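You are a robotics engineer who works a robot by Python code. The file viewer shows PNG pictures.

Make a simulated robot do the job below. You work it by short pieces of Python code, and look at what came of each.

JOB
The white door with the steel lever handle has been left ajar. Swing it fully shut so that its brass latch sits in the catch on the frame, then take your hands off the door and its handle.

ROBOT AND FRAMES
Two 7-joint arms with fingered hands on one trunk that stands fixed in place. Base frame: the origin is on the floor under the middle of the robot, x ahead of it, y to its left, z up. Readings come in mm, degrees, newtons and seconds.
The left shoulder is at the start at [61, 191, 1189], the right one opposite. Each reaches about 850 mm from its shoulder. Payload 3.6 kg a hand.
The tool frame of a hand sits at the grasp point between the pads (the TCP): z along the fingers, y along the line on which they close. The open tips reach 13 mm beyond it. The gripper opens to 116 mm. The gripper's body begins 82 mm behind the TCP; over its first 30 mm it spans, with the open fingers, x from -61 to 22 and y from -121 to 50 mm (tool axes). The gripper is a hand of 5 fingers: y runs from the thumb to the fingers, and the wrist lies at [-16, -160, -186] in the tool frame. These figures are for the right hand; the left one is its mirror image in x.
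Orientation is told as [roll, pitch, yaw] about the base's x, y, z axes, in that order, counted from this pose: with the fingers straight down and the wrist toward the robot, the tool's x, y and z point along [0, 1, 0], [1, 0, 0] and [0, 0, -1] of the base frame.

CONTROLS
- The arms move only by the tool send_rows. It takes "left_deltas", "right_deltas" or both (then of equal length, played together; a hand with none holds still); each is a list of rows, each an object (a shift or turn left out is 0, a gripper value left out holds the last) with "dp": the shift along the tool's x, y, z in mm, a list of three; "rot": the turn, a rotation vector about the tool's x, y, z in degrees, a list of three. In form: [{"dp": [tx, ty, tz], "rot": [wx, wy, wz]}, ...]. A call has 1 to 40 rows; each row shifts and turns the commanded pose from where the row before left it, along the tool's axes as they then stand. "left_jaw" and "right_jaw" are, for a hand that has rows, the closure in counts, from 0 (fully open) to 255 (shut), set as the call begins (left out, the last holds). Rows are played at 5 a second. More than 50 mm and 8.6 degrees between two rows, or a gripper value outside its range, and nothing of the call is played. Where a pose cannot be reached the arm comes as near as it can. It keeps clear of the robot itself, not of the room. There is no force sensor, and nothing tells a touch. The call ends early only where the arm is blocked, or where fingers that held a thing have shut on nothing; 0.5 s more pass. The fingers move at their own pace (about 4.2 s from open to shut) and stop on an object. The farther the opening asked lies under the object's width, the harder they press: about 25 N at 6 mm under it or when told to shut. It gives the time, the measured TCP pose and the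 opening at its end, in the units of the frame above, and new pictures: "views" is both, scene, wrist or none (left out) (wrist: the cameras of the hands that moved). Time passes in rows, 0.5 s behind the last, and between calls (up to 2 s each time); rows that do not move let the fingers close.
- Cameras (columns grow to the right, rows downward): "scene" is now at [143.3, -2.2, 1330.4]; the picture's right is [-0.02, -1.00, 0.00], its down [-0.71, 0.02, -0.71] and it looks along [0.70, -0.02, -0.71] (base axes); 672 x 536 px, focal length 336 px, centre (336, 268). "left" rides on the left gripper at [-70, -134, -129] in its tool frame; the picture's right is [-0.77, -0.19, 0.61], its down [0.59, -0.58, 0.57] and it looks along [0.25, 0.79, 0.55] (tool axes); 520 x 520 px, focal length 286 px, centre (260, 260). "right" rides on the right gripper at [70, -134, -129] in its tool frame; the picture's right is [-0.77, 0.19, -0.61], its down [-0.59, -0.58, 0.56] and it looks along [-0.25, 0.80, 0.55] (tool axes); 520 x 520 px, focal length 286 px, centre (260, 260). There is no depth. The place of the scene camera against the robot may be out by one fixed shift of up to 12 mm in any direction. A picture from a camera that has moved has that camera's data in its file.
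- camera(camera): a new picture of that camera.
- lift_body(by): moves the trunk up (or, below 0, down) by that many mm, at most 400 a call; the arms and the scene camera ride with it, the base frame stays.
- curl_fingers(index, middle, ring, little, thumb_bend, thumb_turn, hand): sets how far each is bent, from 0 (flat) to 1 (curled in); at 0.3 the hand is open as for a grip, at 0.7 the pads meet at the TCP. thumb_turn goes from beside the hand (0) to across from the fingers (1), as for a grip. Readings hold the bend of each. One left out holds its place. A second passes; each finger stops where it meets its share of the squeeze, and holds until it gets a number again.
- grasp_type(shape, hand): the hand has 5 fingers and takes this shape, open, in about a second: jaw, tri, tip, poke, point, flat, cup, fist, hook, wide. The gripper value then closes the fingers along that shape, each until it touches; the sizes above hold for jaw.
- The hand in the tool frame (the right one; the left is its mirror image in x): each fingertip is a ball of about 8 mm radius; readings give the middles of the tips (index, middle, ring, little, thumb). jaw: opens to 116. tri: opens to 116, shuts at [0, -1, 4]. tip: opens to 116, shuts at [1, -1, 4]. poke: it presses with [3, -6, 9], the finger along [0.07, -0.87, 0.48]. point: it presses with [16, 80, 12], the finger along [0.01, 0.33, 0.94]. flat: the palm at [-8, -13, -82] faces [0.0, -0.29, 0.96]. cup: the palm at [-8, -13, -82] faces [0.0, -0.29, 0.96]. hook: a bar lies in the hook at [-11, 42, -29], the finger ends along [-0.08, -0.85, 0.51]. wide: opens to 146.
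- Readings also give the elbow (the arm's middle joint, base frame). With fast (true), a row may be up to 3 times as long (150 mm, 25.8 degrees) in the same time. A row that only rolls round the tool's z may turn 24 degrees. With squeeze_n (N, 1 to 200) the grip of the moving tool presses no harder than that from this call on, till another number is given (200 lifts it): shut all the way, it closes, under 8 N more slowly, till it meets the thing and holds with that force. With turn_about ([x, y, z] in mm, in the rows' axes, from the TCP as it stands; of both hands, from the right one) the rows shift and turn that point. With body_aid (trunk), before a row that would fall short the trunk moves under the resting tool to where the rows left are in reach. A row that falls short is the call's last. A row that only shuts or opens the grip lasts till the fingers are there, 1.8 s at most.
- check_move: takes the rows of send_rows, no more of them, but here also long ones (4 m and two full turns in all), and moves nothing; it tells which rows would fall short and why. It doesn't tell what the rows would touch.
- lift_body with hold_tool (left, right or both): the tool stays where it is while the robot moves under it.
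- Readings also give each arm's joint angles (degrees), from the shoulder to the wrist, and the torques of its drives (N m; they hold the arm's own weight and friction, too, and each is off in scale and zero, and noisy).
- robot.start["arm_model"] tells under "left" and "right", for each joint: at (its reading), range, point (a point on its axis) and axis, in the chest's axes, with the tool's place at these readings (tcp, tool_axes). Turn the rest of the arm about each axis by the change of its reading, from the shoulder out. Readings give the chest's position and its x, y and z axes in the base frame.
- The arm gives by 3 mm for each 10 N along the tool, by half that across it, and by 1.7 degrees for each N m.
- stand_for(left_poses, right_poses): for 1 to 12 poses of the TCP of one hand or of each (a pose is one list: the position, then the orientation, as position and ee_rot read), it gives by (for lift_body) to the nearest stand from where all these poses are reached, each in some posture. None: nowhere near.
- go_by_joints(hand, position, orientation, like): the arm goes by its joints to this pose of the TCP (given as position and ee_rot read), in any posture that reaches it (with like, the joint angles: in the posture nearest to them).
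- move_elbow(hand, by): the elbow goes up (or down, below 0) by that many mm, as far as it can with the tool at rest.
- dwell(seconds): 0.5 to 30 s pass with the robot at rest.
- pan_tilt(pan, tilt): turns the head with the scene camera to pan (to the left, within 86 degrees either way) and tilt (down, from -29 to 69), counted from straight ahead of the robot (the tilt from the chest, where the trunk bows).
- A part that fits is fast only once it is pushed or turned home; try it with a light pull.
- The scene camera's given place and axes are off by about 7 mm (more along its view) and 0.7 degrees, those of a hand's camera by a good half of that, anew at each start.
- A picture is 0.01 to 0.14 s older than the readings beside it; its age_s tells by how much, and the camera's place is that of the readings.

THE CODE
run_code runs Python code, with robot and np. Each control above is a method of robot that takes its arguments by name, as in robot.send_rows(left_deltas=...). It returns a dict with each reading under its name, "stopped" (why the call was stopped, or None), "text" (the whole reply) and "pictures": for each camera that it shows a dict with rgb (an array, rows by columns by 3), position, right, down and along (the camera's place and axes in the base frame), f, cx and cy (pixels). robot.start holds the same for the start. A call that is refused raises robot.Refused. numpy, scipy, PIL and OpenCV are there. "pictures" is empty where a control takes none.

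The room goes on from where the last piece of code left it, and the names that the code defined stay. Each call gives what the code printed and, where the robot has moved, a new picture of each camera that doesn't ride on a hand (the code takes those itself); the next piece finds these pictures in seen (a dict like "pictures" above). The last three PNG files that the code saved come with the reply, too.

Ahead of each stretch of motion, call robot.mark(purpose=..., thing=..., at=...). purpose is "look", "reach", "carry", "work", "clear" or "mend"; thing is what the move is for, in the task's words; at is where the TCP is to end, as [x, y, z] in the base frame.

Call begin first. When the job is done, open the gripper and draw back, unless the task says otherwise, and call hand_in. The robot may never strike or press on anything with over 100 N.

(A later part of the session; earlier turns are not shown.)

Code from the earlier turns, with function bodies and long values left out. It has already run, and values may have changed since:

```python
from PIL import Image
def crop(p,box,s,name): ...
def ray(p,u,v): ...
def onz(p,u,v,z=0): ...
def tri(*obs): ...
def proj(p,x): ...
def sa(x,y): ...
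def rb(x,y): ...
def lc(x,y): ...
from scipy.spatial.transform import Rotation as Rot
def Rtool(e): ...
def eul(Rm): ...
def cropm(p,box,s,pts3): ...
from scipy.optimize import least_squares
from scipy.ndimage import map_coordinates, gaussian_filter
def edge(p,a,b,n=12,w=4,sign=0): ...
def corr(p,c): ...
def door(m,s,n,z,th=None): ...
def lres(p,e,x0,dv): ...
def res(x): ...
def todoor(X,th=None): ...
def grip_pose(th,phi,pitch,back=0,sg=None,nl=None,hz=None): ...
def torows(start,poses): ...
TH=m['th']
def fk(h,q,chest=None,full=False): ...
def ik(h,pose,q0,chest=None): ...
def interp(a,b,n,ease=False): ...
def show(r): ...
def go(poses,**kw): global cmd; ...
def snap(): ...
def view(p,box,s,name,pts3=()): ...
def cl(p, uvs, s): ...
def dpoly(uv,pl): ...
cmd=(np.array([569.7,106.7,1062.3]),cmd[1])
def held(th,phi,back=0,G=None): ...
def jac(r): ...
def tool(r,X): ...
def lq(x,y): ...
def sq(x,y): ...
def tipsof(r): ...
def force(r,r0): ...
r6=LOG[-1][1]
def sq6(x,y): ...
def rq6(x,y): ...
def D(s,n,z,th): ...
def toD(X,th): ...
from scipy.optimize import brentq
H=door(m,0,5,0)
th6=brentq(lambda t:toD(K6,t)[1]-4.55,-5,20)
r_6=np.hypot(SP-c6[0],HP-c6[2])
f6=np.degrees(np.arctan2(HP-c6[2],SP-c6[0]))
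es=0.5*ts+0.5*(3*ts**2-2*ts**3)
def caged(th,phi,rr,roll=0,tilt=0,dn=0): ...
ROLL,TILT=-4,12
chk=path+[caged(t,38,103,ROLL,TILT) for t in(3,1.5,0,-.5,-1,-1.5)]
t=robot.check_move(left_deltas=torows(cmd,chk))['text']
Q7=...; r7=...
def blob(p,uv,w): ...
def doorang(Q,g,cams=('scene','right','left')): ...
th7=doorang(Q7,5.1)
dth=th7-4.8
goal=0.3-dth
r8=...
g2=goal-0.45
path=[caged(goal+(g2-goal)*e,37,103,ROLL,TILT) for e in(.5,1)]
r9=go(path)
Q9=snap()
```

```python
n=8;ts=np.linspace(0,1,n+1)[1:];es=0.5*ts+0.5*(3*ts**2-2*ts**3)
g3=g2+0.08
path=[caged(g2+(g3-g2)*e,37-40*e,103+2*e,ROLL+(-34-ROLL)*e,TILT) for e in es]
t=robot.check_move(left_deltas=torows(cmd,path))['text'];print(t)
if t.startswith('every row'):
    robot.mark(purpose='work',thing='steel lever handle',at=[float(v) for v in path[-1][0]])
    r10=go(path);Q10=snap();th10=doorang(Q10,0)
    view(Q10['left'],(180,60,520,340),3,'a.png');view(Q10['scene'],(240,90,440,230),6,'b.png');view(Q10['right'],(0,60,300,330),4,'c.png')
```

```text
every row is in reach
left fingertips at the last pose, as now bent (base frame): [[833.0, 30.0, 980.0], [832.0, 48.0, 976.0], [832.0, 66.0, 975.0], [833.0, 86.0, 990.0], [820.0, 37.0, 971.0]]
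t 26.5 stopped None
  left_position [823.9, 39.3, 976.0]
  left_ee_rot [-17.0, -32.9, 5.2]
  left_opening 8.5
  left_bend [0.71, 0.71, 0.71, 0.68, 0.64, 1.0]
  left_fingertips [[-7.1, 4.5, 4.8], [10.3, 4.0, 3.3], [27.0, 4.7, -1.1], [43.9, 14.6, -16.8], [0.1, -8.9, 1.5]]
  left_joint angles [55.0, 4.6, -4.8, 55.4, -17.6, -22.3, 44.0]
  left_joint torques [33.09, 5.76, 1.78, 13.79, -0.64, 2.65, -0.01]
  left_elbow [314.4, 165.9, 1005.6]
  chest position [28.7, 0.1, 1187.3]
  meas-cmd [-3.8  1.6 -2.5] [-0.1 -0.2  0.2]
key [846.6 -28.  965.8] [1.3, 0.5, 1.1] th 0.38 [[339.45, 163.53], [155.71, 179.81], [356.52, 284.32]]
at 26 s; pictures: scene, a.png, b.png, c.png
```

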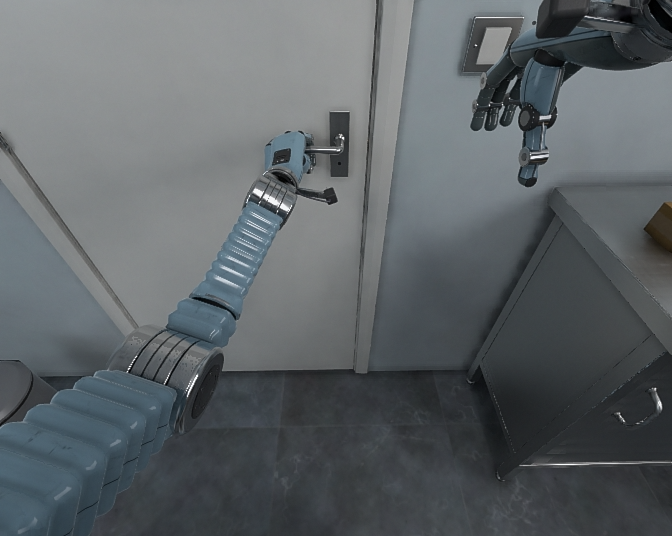

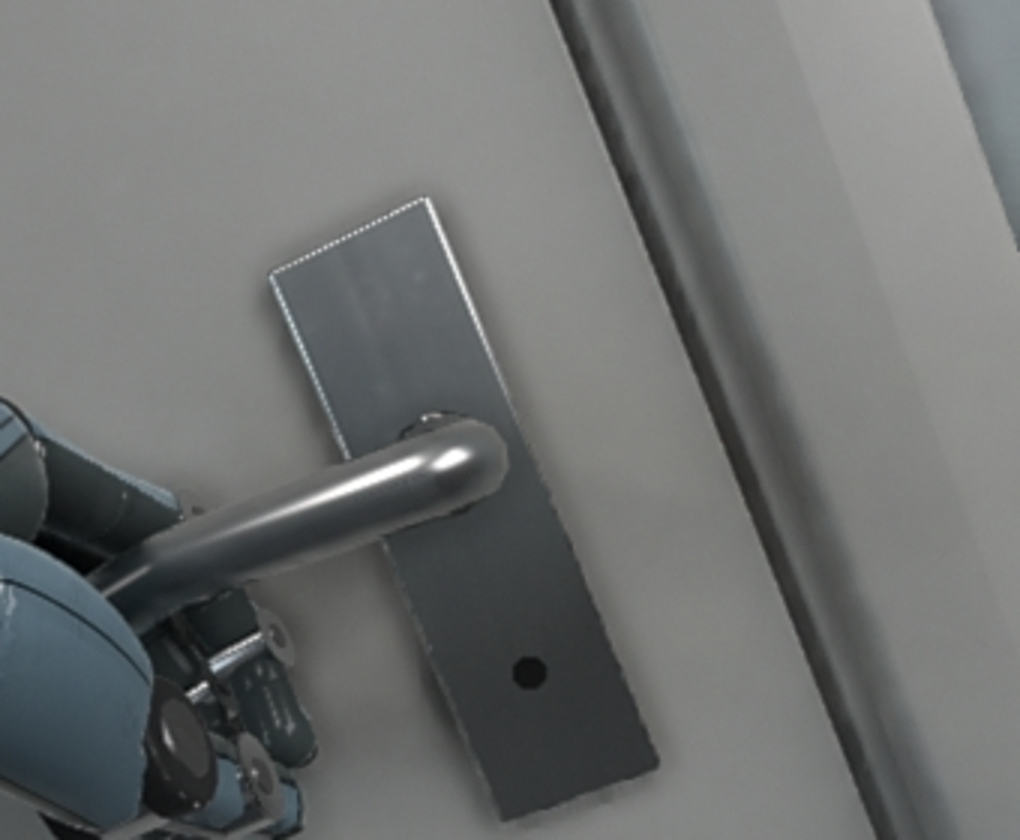

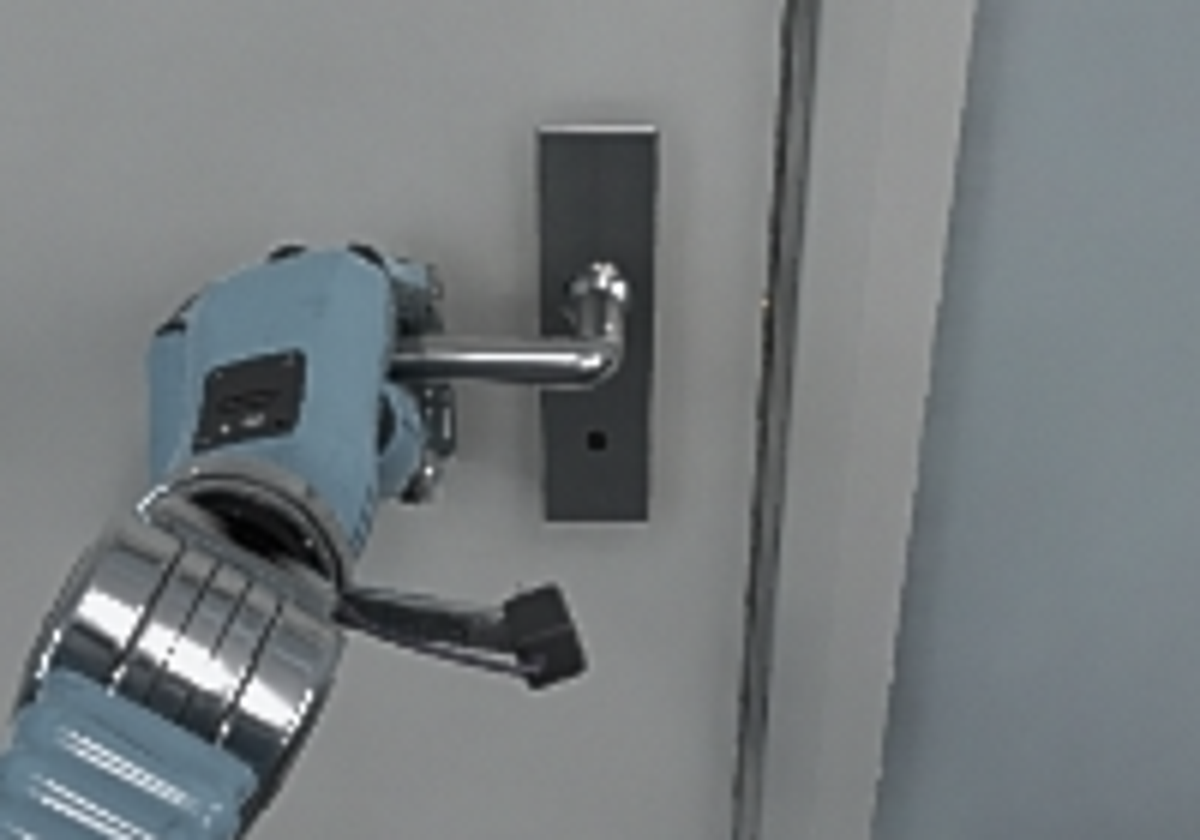

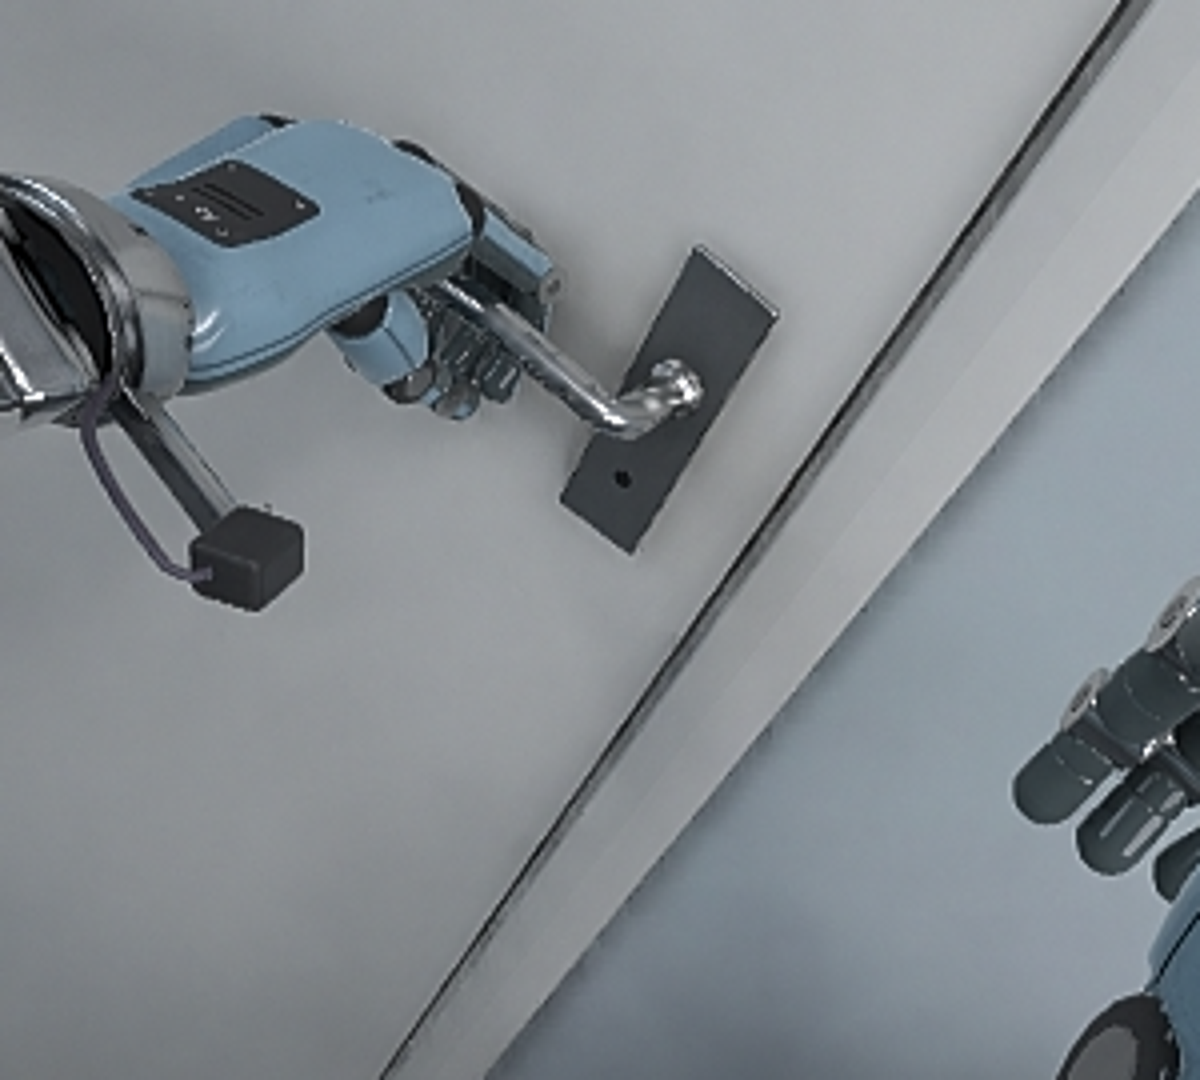

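```python
Rt=Rtool(r10['left_ee_rot']);pt=np.array(r10['left_position'])
for nm,v in dict(MCP=[-12,12,-86],PIP=[-12,38,-35],DIP=[-9,24,-4],mPIP=[10,40,-36],mDIP=[10,24,-5],rPIP=[27,35,-42],rDIP=[27,24,-10],i=r10['left_fingertips'][0],mi=r10['left_fingertips'][1],ri=r10['left_fingertips'][2],li=r10['left_fingertips'][3],tMP=[-11,-33,-45],tIP=[-7,-18,-14]).items():print(nm,(pt+Rt@v).round())
ln=[(Q10['left'],np.array([(180+x/3,60+y/3) for x,y in[(30,660),(115,600),(200,552),(330,503),(450,465)]])),(Q10['scene'],np.array([sq6(*a) for a in[(300,365),(395,359),(470,357),(570,361)]])),
(Q10['right'],np.array([rq6(*a) for a in[(425,280),(480,317),(540,362),(600,412)]]))]
for y in(0,20,35,50,60):
    o=least_squares(lambda u:[dpoly(proj(p,[u[0],y,u[1]]),pl) for p,pl in ln],[799,1021]);print(y,o.x.round(1),o.fun.round(1))
print(D(603,50,1015,.2),cmd[0])
a=view(Q9['scene'],(350,120,390,170),14,None);b=view(Q10['scene'],(350,120,390,170),14,None)
im=Image.new('RGB',(1120,700));im.paste(a,(0,0));im.paste(b,(560,0));im.save('a.png')
```

```text
MCP [ 786.   50. 1055.]
PIP [ 836.   39. 1028.]
DIP [841.  33. 994.]
mPIP [ 838.   61. 1024.]
mDIP [842.  52. 991.]
rPIP [ 832.   78. 1022.]
rDIP [840.  70. 990.]
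i [830.  32. 976.]
mi [830.  49. 973.]
ri [829.  66. 973.]
li [830.  87. 987.]
tMP [771.  37. 997.]
tIP [801.  35. 979.]
0 [ 795.5 1022.2] [-0.1  1.  -0.6]
20 [ 794.  1023.3] [-0.1  1.2 -0.8]
35 [ 795.  1022.3] [-0.1  1.3 -0.9]
50 [ 796.8 1020.1] [-0.1  1.7 -1.1]
60 [ 798.8 1018.3] [-0.1  1.9 -1.3]
[ 803.8103867    87.41459236 1015.        ] [827.74305982  37.65412811 978.54710286]
at 26 s; pictures: a.png
```

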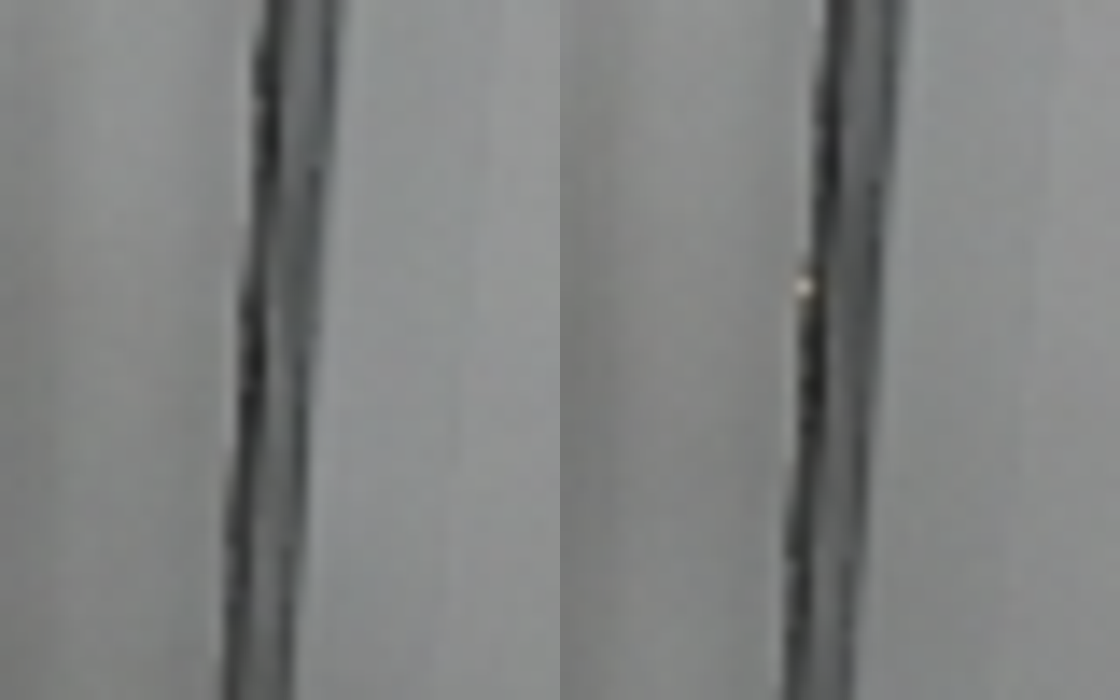

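```python
C10=cmd
path=[(np.array(p,float),C10[1]) for p in[(820,38,984),(810,38,989.5),(803,38,991),(799,38,991),(796.5,38,991)]]
robot.mark(purpose='work',thing='steel lever handle',at=[float(v) for v in path[-1][0]])
r11=go(path);Q11=snap();th11=doorang(Q11,0.3);print('F',force(r11,r10))
view(Q11['left'],(180,60,520,340),3,'a.png');view(Q11['scene'],(240,90,440,230),6,'b.png');view(Q11['right'],(0,60,300,330),4,'c.png')
```

```text
t 28.0 stopped None
  left_position [797.0, 40.9, 989.5]
  left_ee_rot [-17.1, -32.4, 4.9]
  left_opening 6.6
  left_bend [0.72, 0.72, 0.71, 0.72, 0.65, 1.0]
  left_fingertips [[-7.9, 2.5, 3.2], [9.9, 3.0, 3.6], [27.0, 4.7, -1.1], [45.0, 4.2, -17.1], [-0.5, -10.7, 1.9]]
  left_joint angles [50.1, 8.3, -11.1, 68.6, -13.2, -31.1, 45.3]
  left_joint torques [25.68, 1.69, 0.64, 12.02, -0.08, 1.68, -0.13]
  left_elbow [299.1, 193.8, 986.0]
  chest position [28.8, -0.0, 1187.4]
  meas-cmd [ 0.5  2.9 -1.5] [-0.3  0.3 -0.1]
key [844.5 -27.3 966.6] [0.9, 0.5, 0.5] th 0.55 [[339.59, 163.8], [155.15, 180.13], [357.33, 291.83]]
F [-19.    0.2  -5.4]
at 28 s; pictures: scene, a.png, b.png, c.png
```

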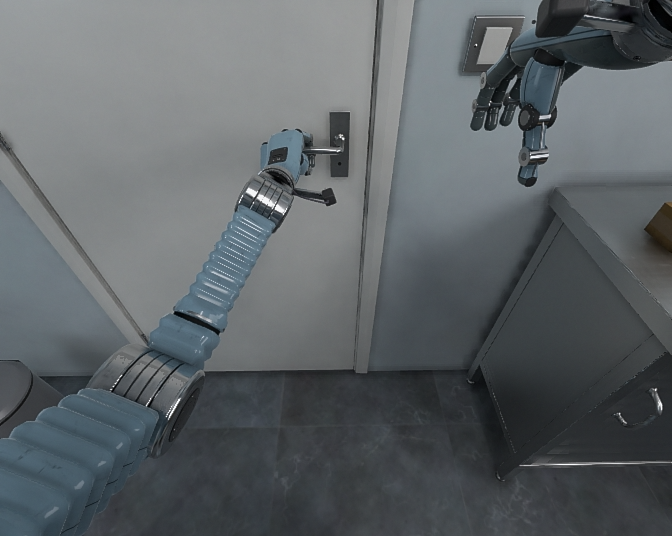

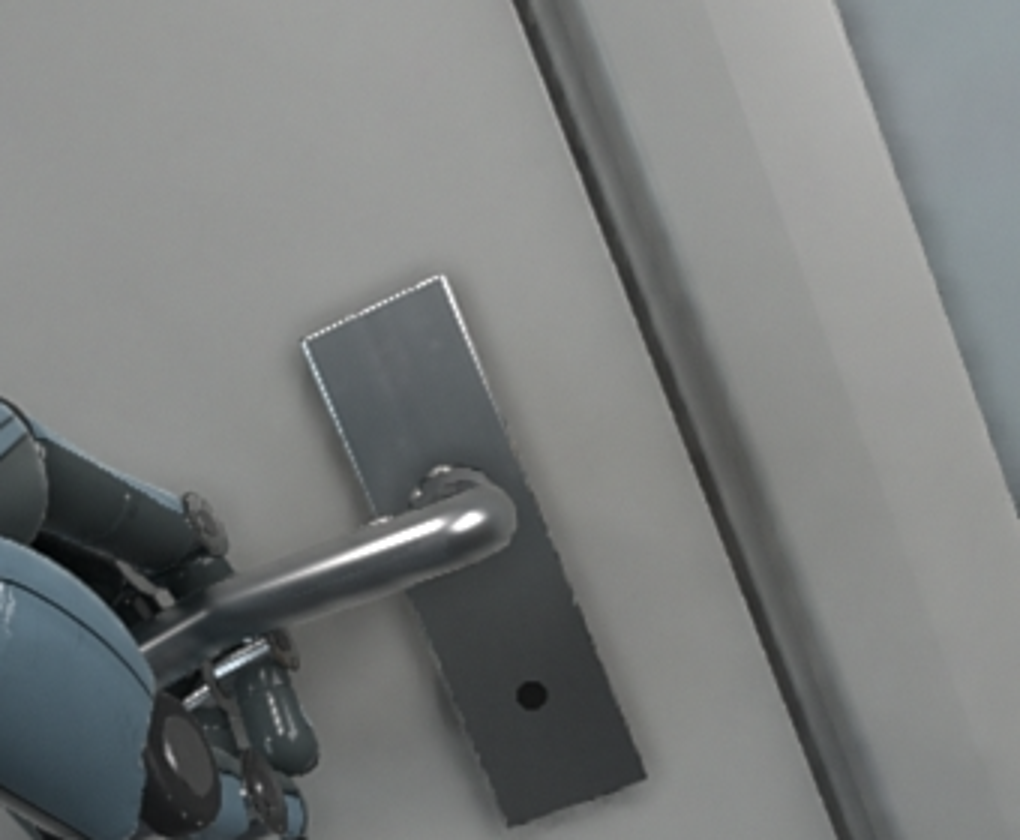

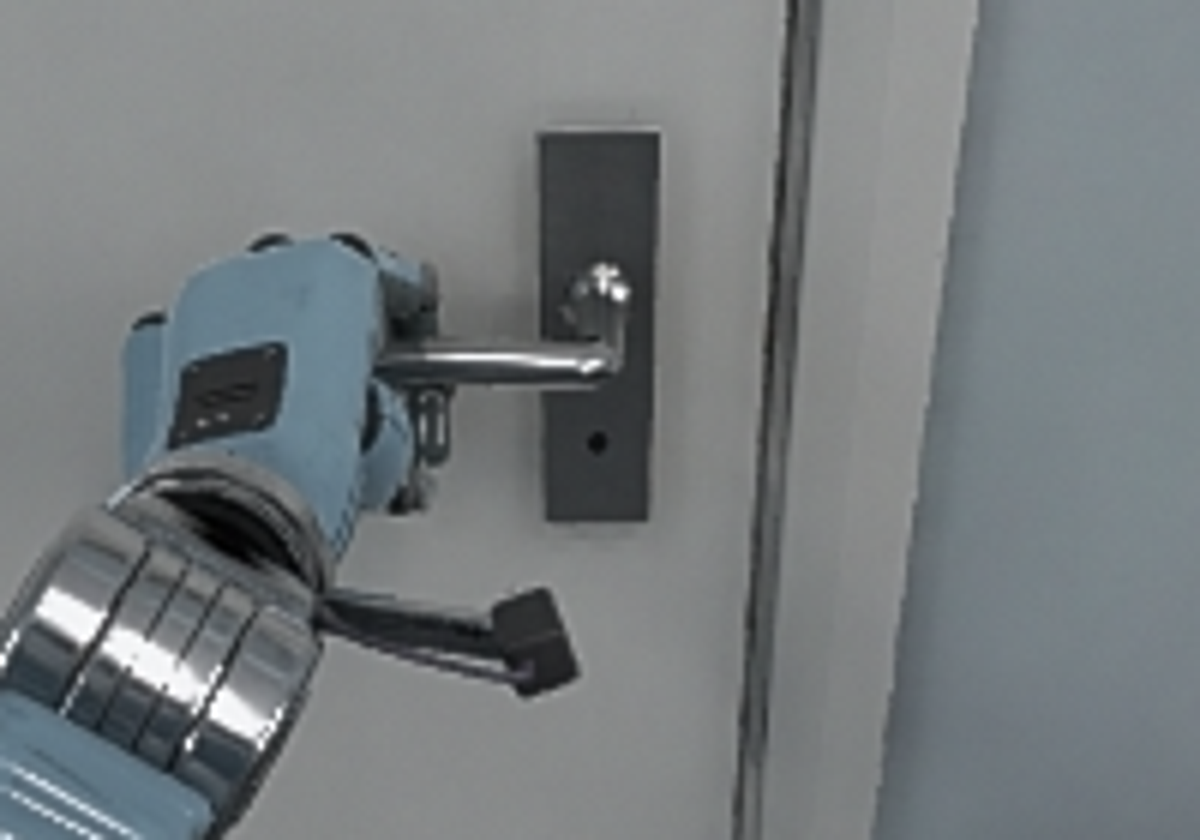

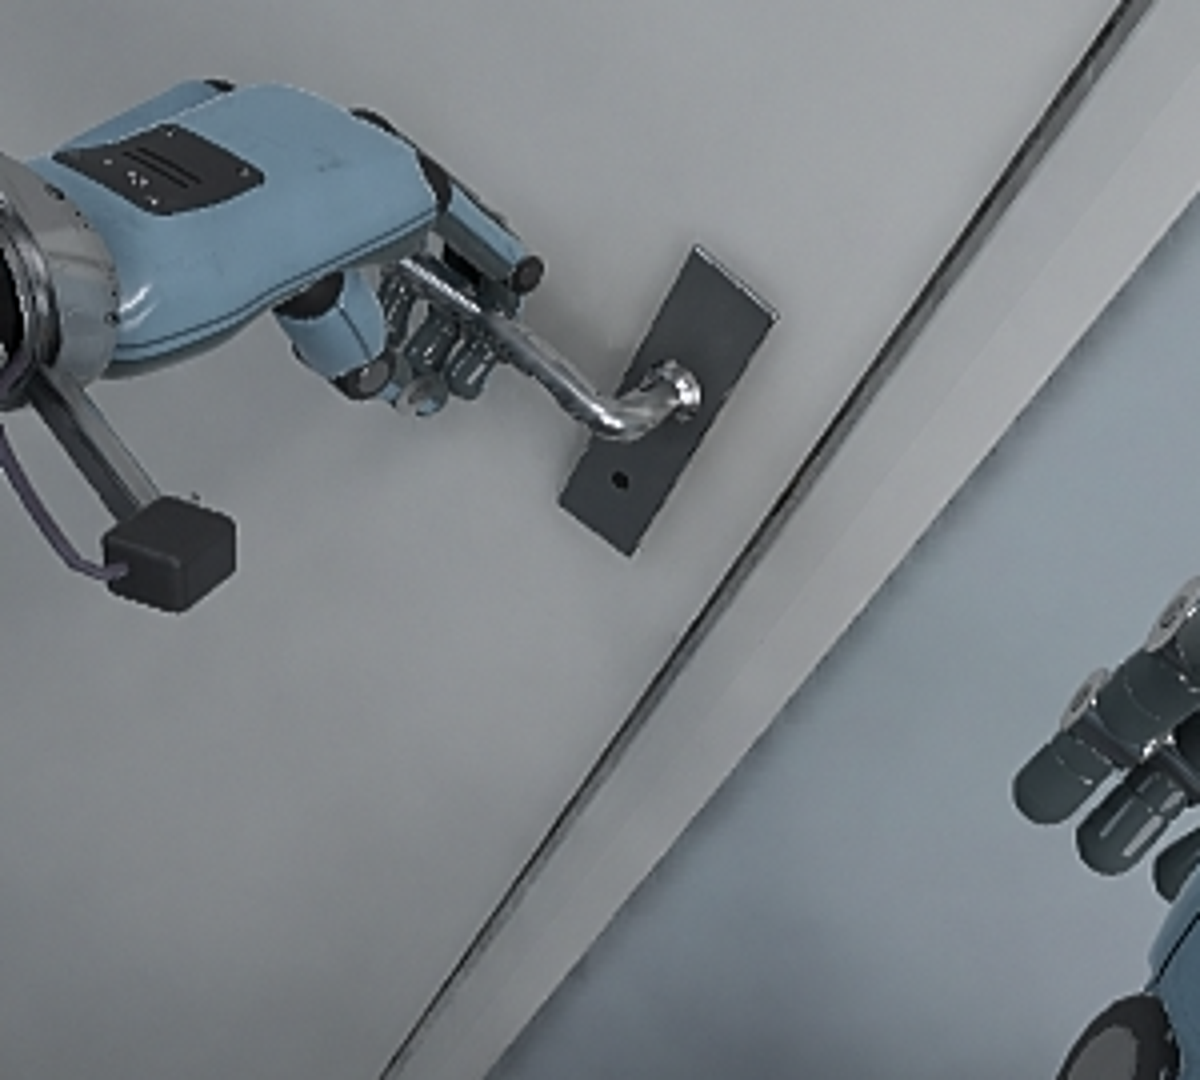

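```python
path=[(np.array(p,float),C10[1]) for p in[(794,38,991),(791.5,38,991)]]
robot.mark(purpose='work',thing='steel lever handle',at=[float(v) for v in path[-1][0]])
r12=go(path);Q12=snap();th12=doorang(Q12,0.4);print('F',force(r12,r11))
view(Q12['left'],(180,60,520,340),3,'a.png');view(Q12['right'],(0,60,300,330),4,'c.png')
```

```text
t 29.1 stopped stopped in row 1 (left hand): the held thing left the tool; the commanded pose is now the measured one
  left_position [797.3, 41.1, 989.8]
  left_ee_rot [-16.9, -31.9, 4.8]
  left_opening 5.2
  left_bend [0.71, 0.72, 0.71, 0.72, 0.65, 1.0]
  left_fingertips [[-8.8, 2.2, 3.8], [9.9, 2.2, 3.4], [27.5, 4.5, 0.6], [45.6, 3.3, -17.2], [-0.2, -16.9, 3.1]]
  left_joint angles [50.5, 8.6, -11.2, 68.5, -12.5, -31.7, 45.1]
  left_joint torques [26.58, 1.8, 1.56, 12.21, -0.49, 2.15, 0.02]
  left_elbow [303.5, 190.3, 987.3]
  chest position [28.5, -0.8, 1188.0]
  meas-cmd [ 5.8  3.1 -1.2] [-0.1  0.8 -0.1]
t: 29.1
left_position: [797.3, 41.1, 989.8]
left_ee_rot: [-16.9, -31.9, 4.8]
left_opening: 5.2
left_shape: jaw
left_bend: [0.71, 0.72, 0.71, 0.72, 0.65, 1.0]
left_fingertips: [[-8.8, 2.2, 3.8], [9.9, 2.2, 3.4], [27.5, 4.5, 0.6], [45.6, 3.3, -17.2], [-0.2, -16.9, 3.1]]
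left_joint angles: [50.5, 8.6, -11.2, 68.5, -12.5, -31.7, 45.1]
left_joint torques: [26.58, 1.8, 1.56, 12.21, -0.49, 2.15, 0.02]
left_elbow: [303.5, 190.3, 987.3]
right_position: [508.8, -206.3, 1166.8]
right_ee_rot: [0.0, 0.1, 0.0]
right_opening: 116.1
right_shape: jaw
right_bend: [0.3, 0.3, 0.3, 0.3, 0.3, 0.98]
right_fingertips: [[8.8, 66.2, 4.6], [-9.5, 66.0, 4.6], [-28.2, 66.4, -0.4], [-43.5, 66.1, -20.0], [0.3, -66.7, 4.4]]
right_joint angles: [60.8, 62.7, -9.8, 126.0, 60.4, -107.6, 51.3]
right_joint torques: [10.32, 5.41, 8.33, -1.07, -0.73, 0.7, 0.03]
right_elbow: [272.9, -421.7, 1160.2]
left joints allow a turn about the tool's z of: [30.0, -60.0]
trunk travel left (down, up): [-380.0, 382.0]
chest position: [28.5, -0.8, 1188.0]
chest axes: [[0.9956, -0.0002, -0.0933], [0.0003, 1.0, 0.0001], [0.0933, -0.0001, 0.9956]]
head pan, tilt: [-1.3, 45.1]
stopped in row 1 (left hand): the held thing left the tool; the commanded pose is now the measured one
key [846.4 -27.3 965.3] [1.1, 1.2, 1.5] th 0.4 [[339.28, 163.83], [154.88, 180.06], [357.48, 291.82]]
F [ 3.1 -0.1  0.7]
at 29 s; pictures: scene, a.png, c.png
```

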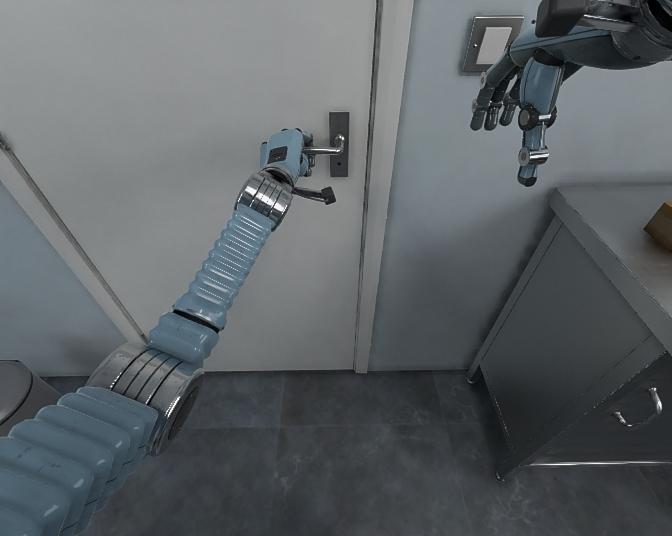

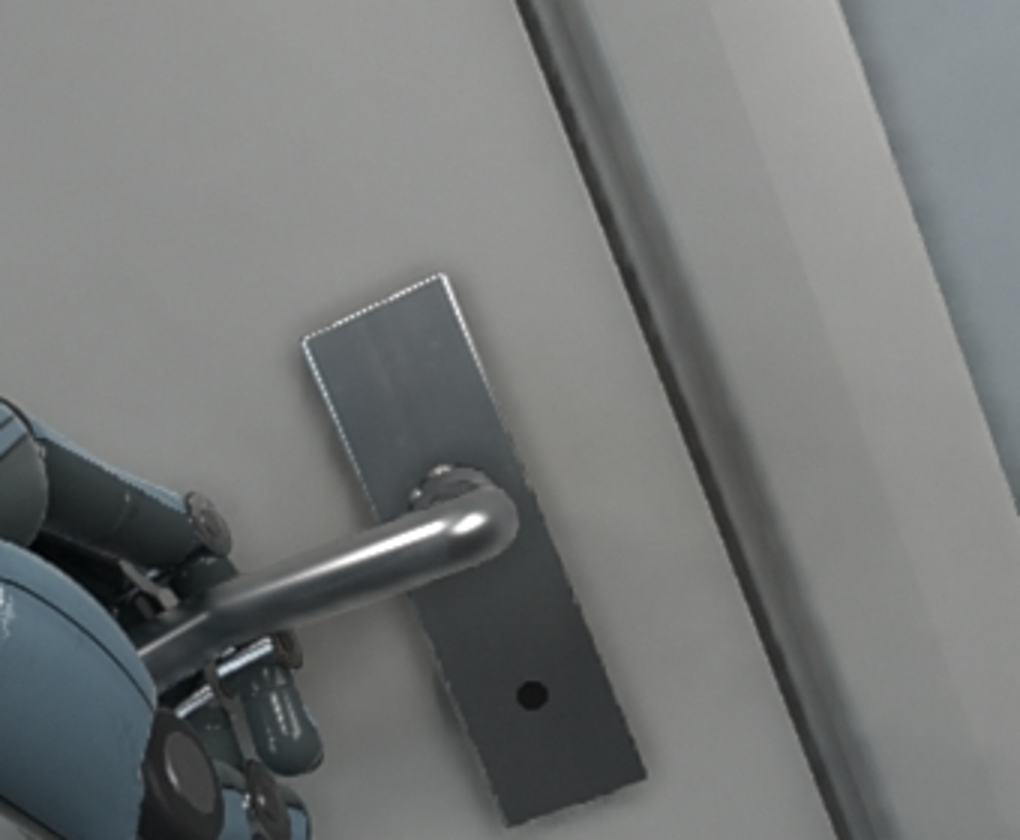

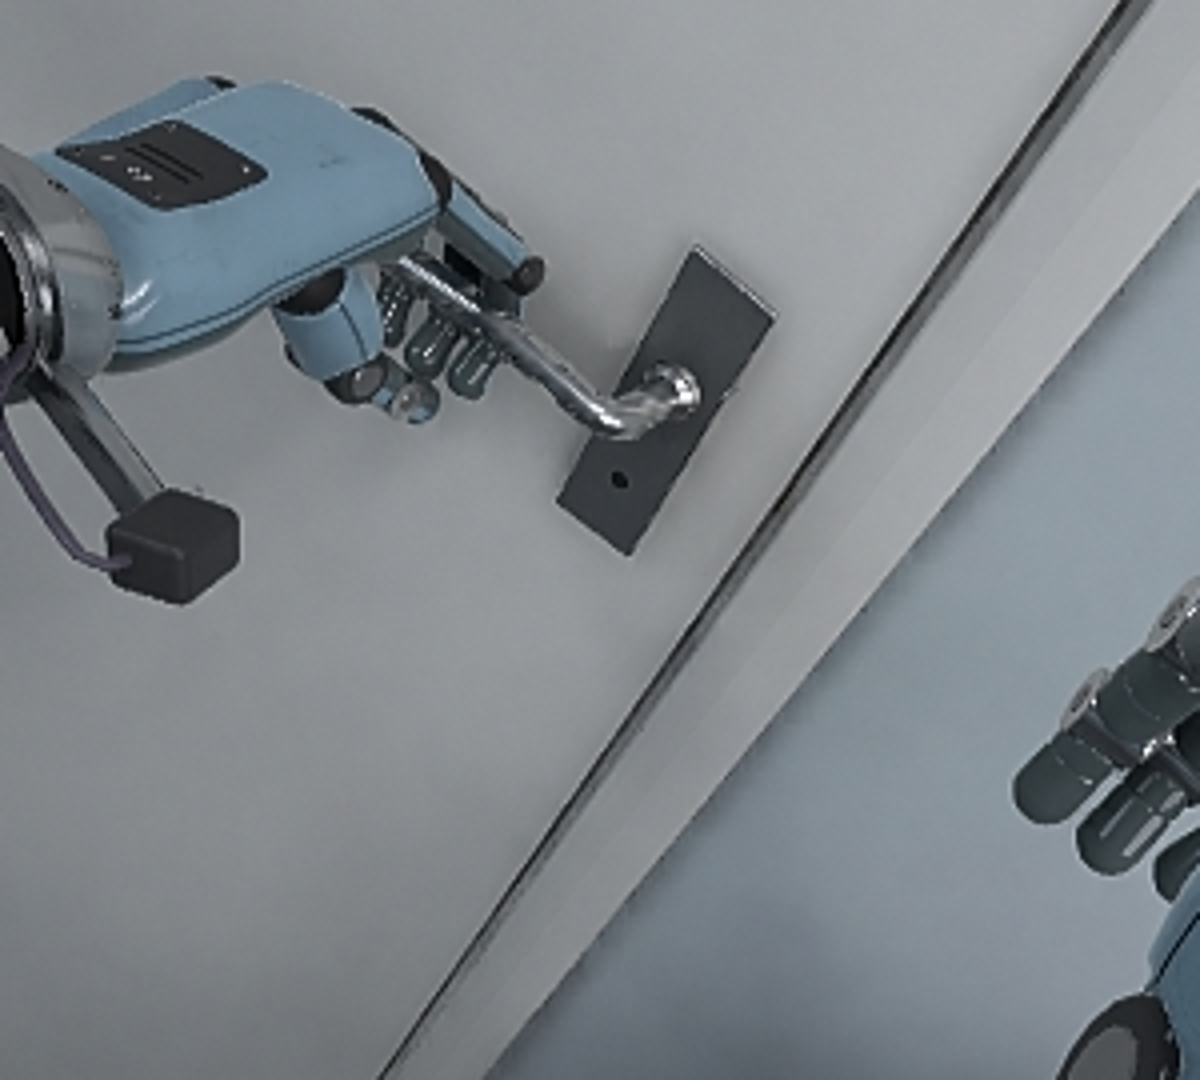

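```python
cmd=(np.array(r12['left_position']),Rtool(r12['left_ee_rot']));C12=cmd
path=[(C12[0]+[-d,0,0],C12[1]) for d in(3,6)]
robot.mark(purpose='work',thing='steel lever handle',at=[float(v) for v in path[-1][0]])
r13=go(path);Q13=snap();th13=doorang(Q13,0.4);print('F',force(r13,r12))
view(Q13['left'],(180,60,520,340),3,'a.png');view(Q13['right'],(0,60,300,330),4,'c.png')
```

```text
t 29.9 stopped None
  left_position [796.2, 41.7, 989.4]
  left_ee_rot [-16.9, -31.5, 4.8]
  left_opening 4.0
  left_bend [0.72, 0.72, 0.71, 0.72, 0.65, 1.0]
  left_fingertips [[-8.8, 2.2, 3.8], [9.3, 0.0, 3.1], [27.5, 4.5, 0.6], [44.2, 3.0, -17.1], [-0.7, -8.7, -0.1]]
  left_joint angles [50.5, 10.8, -14.4, 69.6, -12.2, -33.1, 48.6]
  left_joint torques [21.71, 1.26, 0.25, 11.73, 0.12, 0.95, -0.11]
  left_elbow [302.7, 203.8, 987.2]
  chest position [30.8, -1.0, 1187.9]
  meas-cmd [ 4.9  0.6 -0.4] [-0.   0.4 -0. ]
key [844.9 -27.7 966.3] [0.7, 0.4, 0.4] th 0.52 [[339.12, 163.92], [154.86, 179.85], [356.95, 290.46]]
F [-17.    3.1  -2. ]
at 30 s; pictures: scene, a.png, c.png
```

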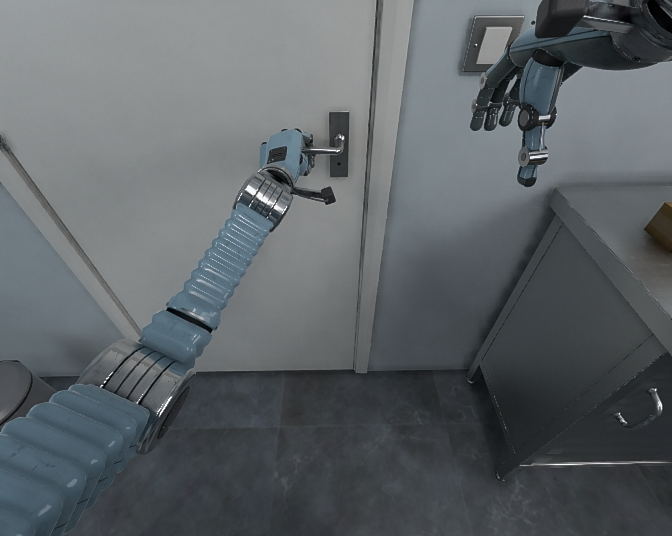

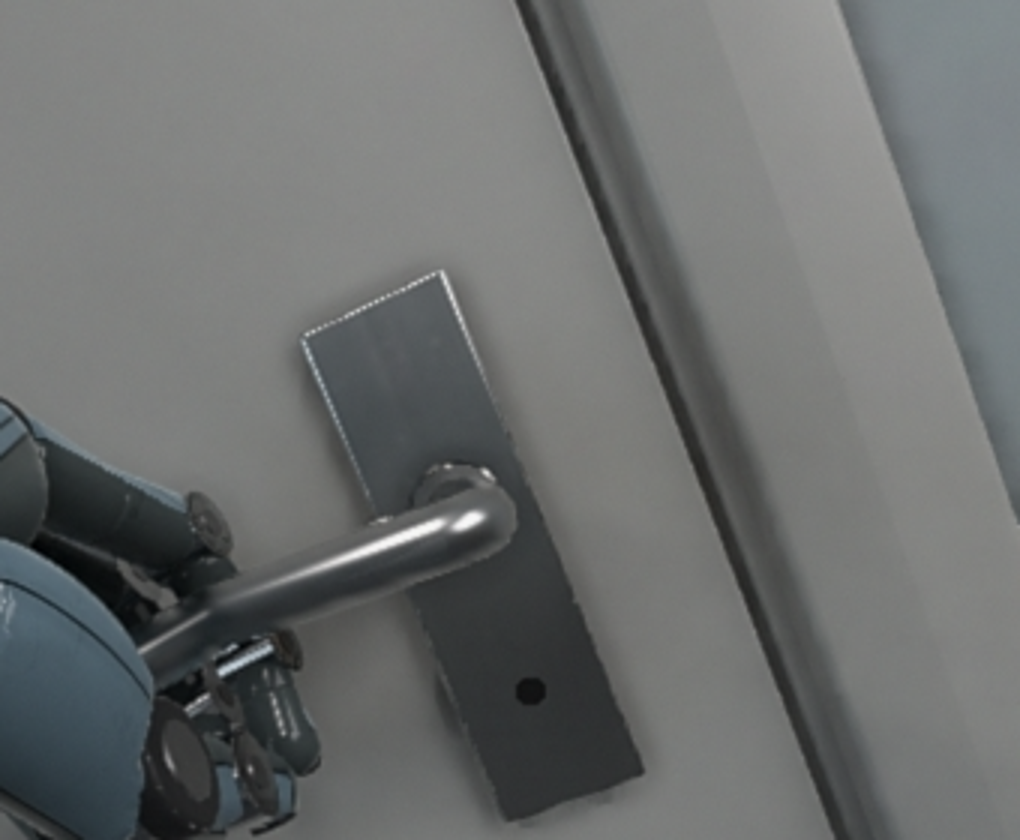

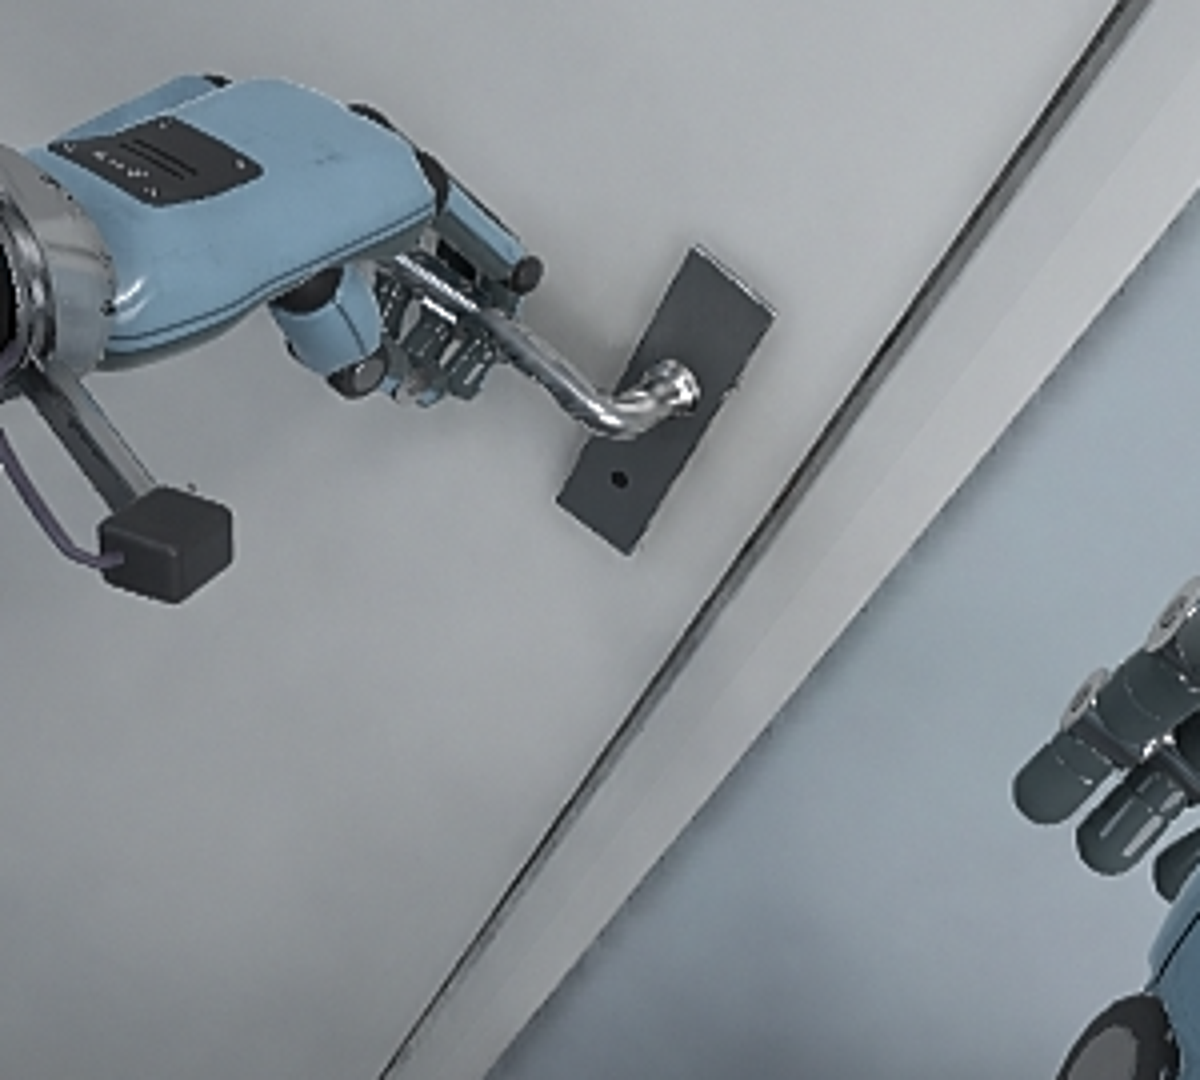

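```python
Rh=C12[1]
end=np.array([610,150,1095.])
robot.mark(purpose='clear',thing='steel lever handle',at=[float(v) for v in end])
r14=go([(np.array(p,float),Rh) for p in[(798,41,990),(801.5,41,992),(802,41,996),(801.5,41,1001),(801,41,1006)]],left_jaw=150)
if r14['stopped'] is None and r14['left_opening']>30:
    way=[(799,41,1013),(795,41,1024),(787,42,1038),(775,45,1053),(758,52,1066),(737,64,1076),(712,80,1083),(686,98,1088),(660,116,1091),(638,131,1093),(621,143,1094.5),end]
    Rs=interp(cmd,(end,Rtool([0,-25,0])),9)
    path=[(np.array(p,float),Rh if i<3 else Rs[i-3][1]) for i,p in enumerate(way)]
    r15=go(path,left_jaw=0)
Q15=snap();doorang(Q15,0.4,('scene','right'));doorang(Q13,0.4,('scene','right'));doorang(Q9,0.4,('scene','right'))
view(Q15['left'],(0,0,520,520),2,'a.png');view(Q15['scene'],(240,90,440,230),6,'b.png');view(Q15['right'],(0,60,300,330),4,'c.png')
```

```text
t 31.5 stopped None
  left_position [800.0, 40.3, 1007.2]
  left_ee_rot [-17.0, -32.2, 5.0]
  left_opening 48.2
  left_bend [0.54, 0.54, 0.54, 0.53, 0.53, 1.0]
  left_fingertips [[-9.1, 31.4, 5.0], [10.5, 30.8, 3.9], [27.6, 32.3, -0.5], [44.0, 34.3, -17.2], [0.2, -32.9, 5.3]]
  left_joint angles [52.9, 13.3, -17.8, 69.1, -11.8, -34.2, 52.8]
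  left_joint torques [27.38, 5.11, 2.69, 11.05, -0.69, 1.74, -0.09]
  left_elbow [313.8, 209.9, 998.3]
  chest position [28.5, -1.2, 1187.2]
  meas-cmd [-1.  -0.7  1.2] [-0.1 -0.3  0.1]
t 34.6 stopped None
  left_position [608.3, 150.3, 1095.1]
  left_ee_rot [-0.2, -25.4, 0.5]
  left_opening 115.9
  left_bend [0.3, 0.3, 0.3, 0.31, 0.3, 0.98]
  left_fingertips [[-9.2, 66.6, 3.5], [9.9, 65.7, 3.9], [27.6, 65.9, -0.7], [43.9, 66.1, -19.2], [-0.8, -66.4, 3.4]]
  left_joint angles [40.4, 33.6, -13.2, 126.3, 7.0, -83.8, 37.1]
  left_joint torques [21.08, 6.95, 3.95, 5.65, -1.21, 1.66, 0.02]
  left_elbow [257.9, 332.3, 992.8]
  chest position [28.4, -1.1, 1186.9]
  meas-cmd [-1.7  0.3  0.1] [-0.2 -0.4  0.4]
key [843.9 -27.7 968.4] [0.3, 0.3] th 0.6 [[339.28, 163.55], [155.28, 179.9]]
key [842.2 -27.9 968.1] [0.4, 0.4] th 0.73 [[339.12, 163.92], [154.86, 179.85]]
key [845.7 -28.  967.5] [0.2, 0.2] th 0.45 [[339.44, 163.62], [155.86, 180.06]]
at 35 s; pictures: scene, a.png, b.png, c.png
```

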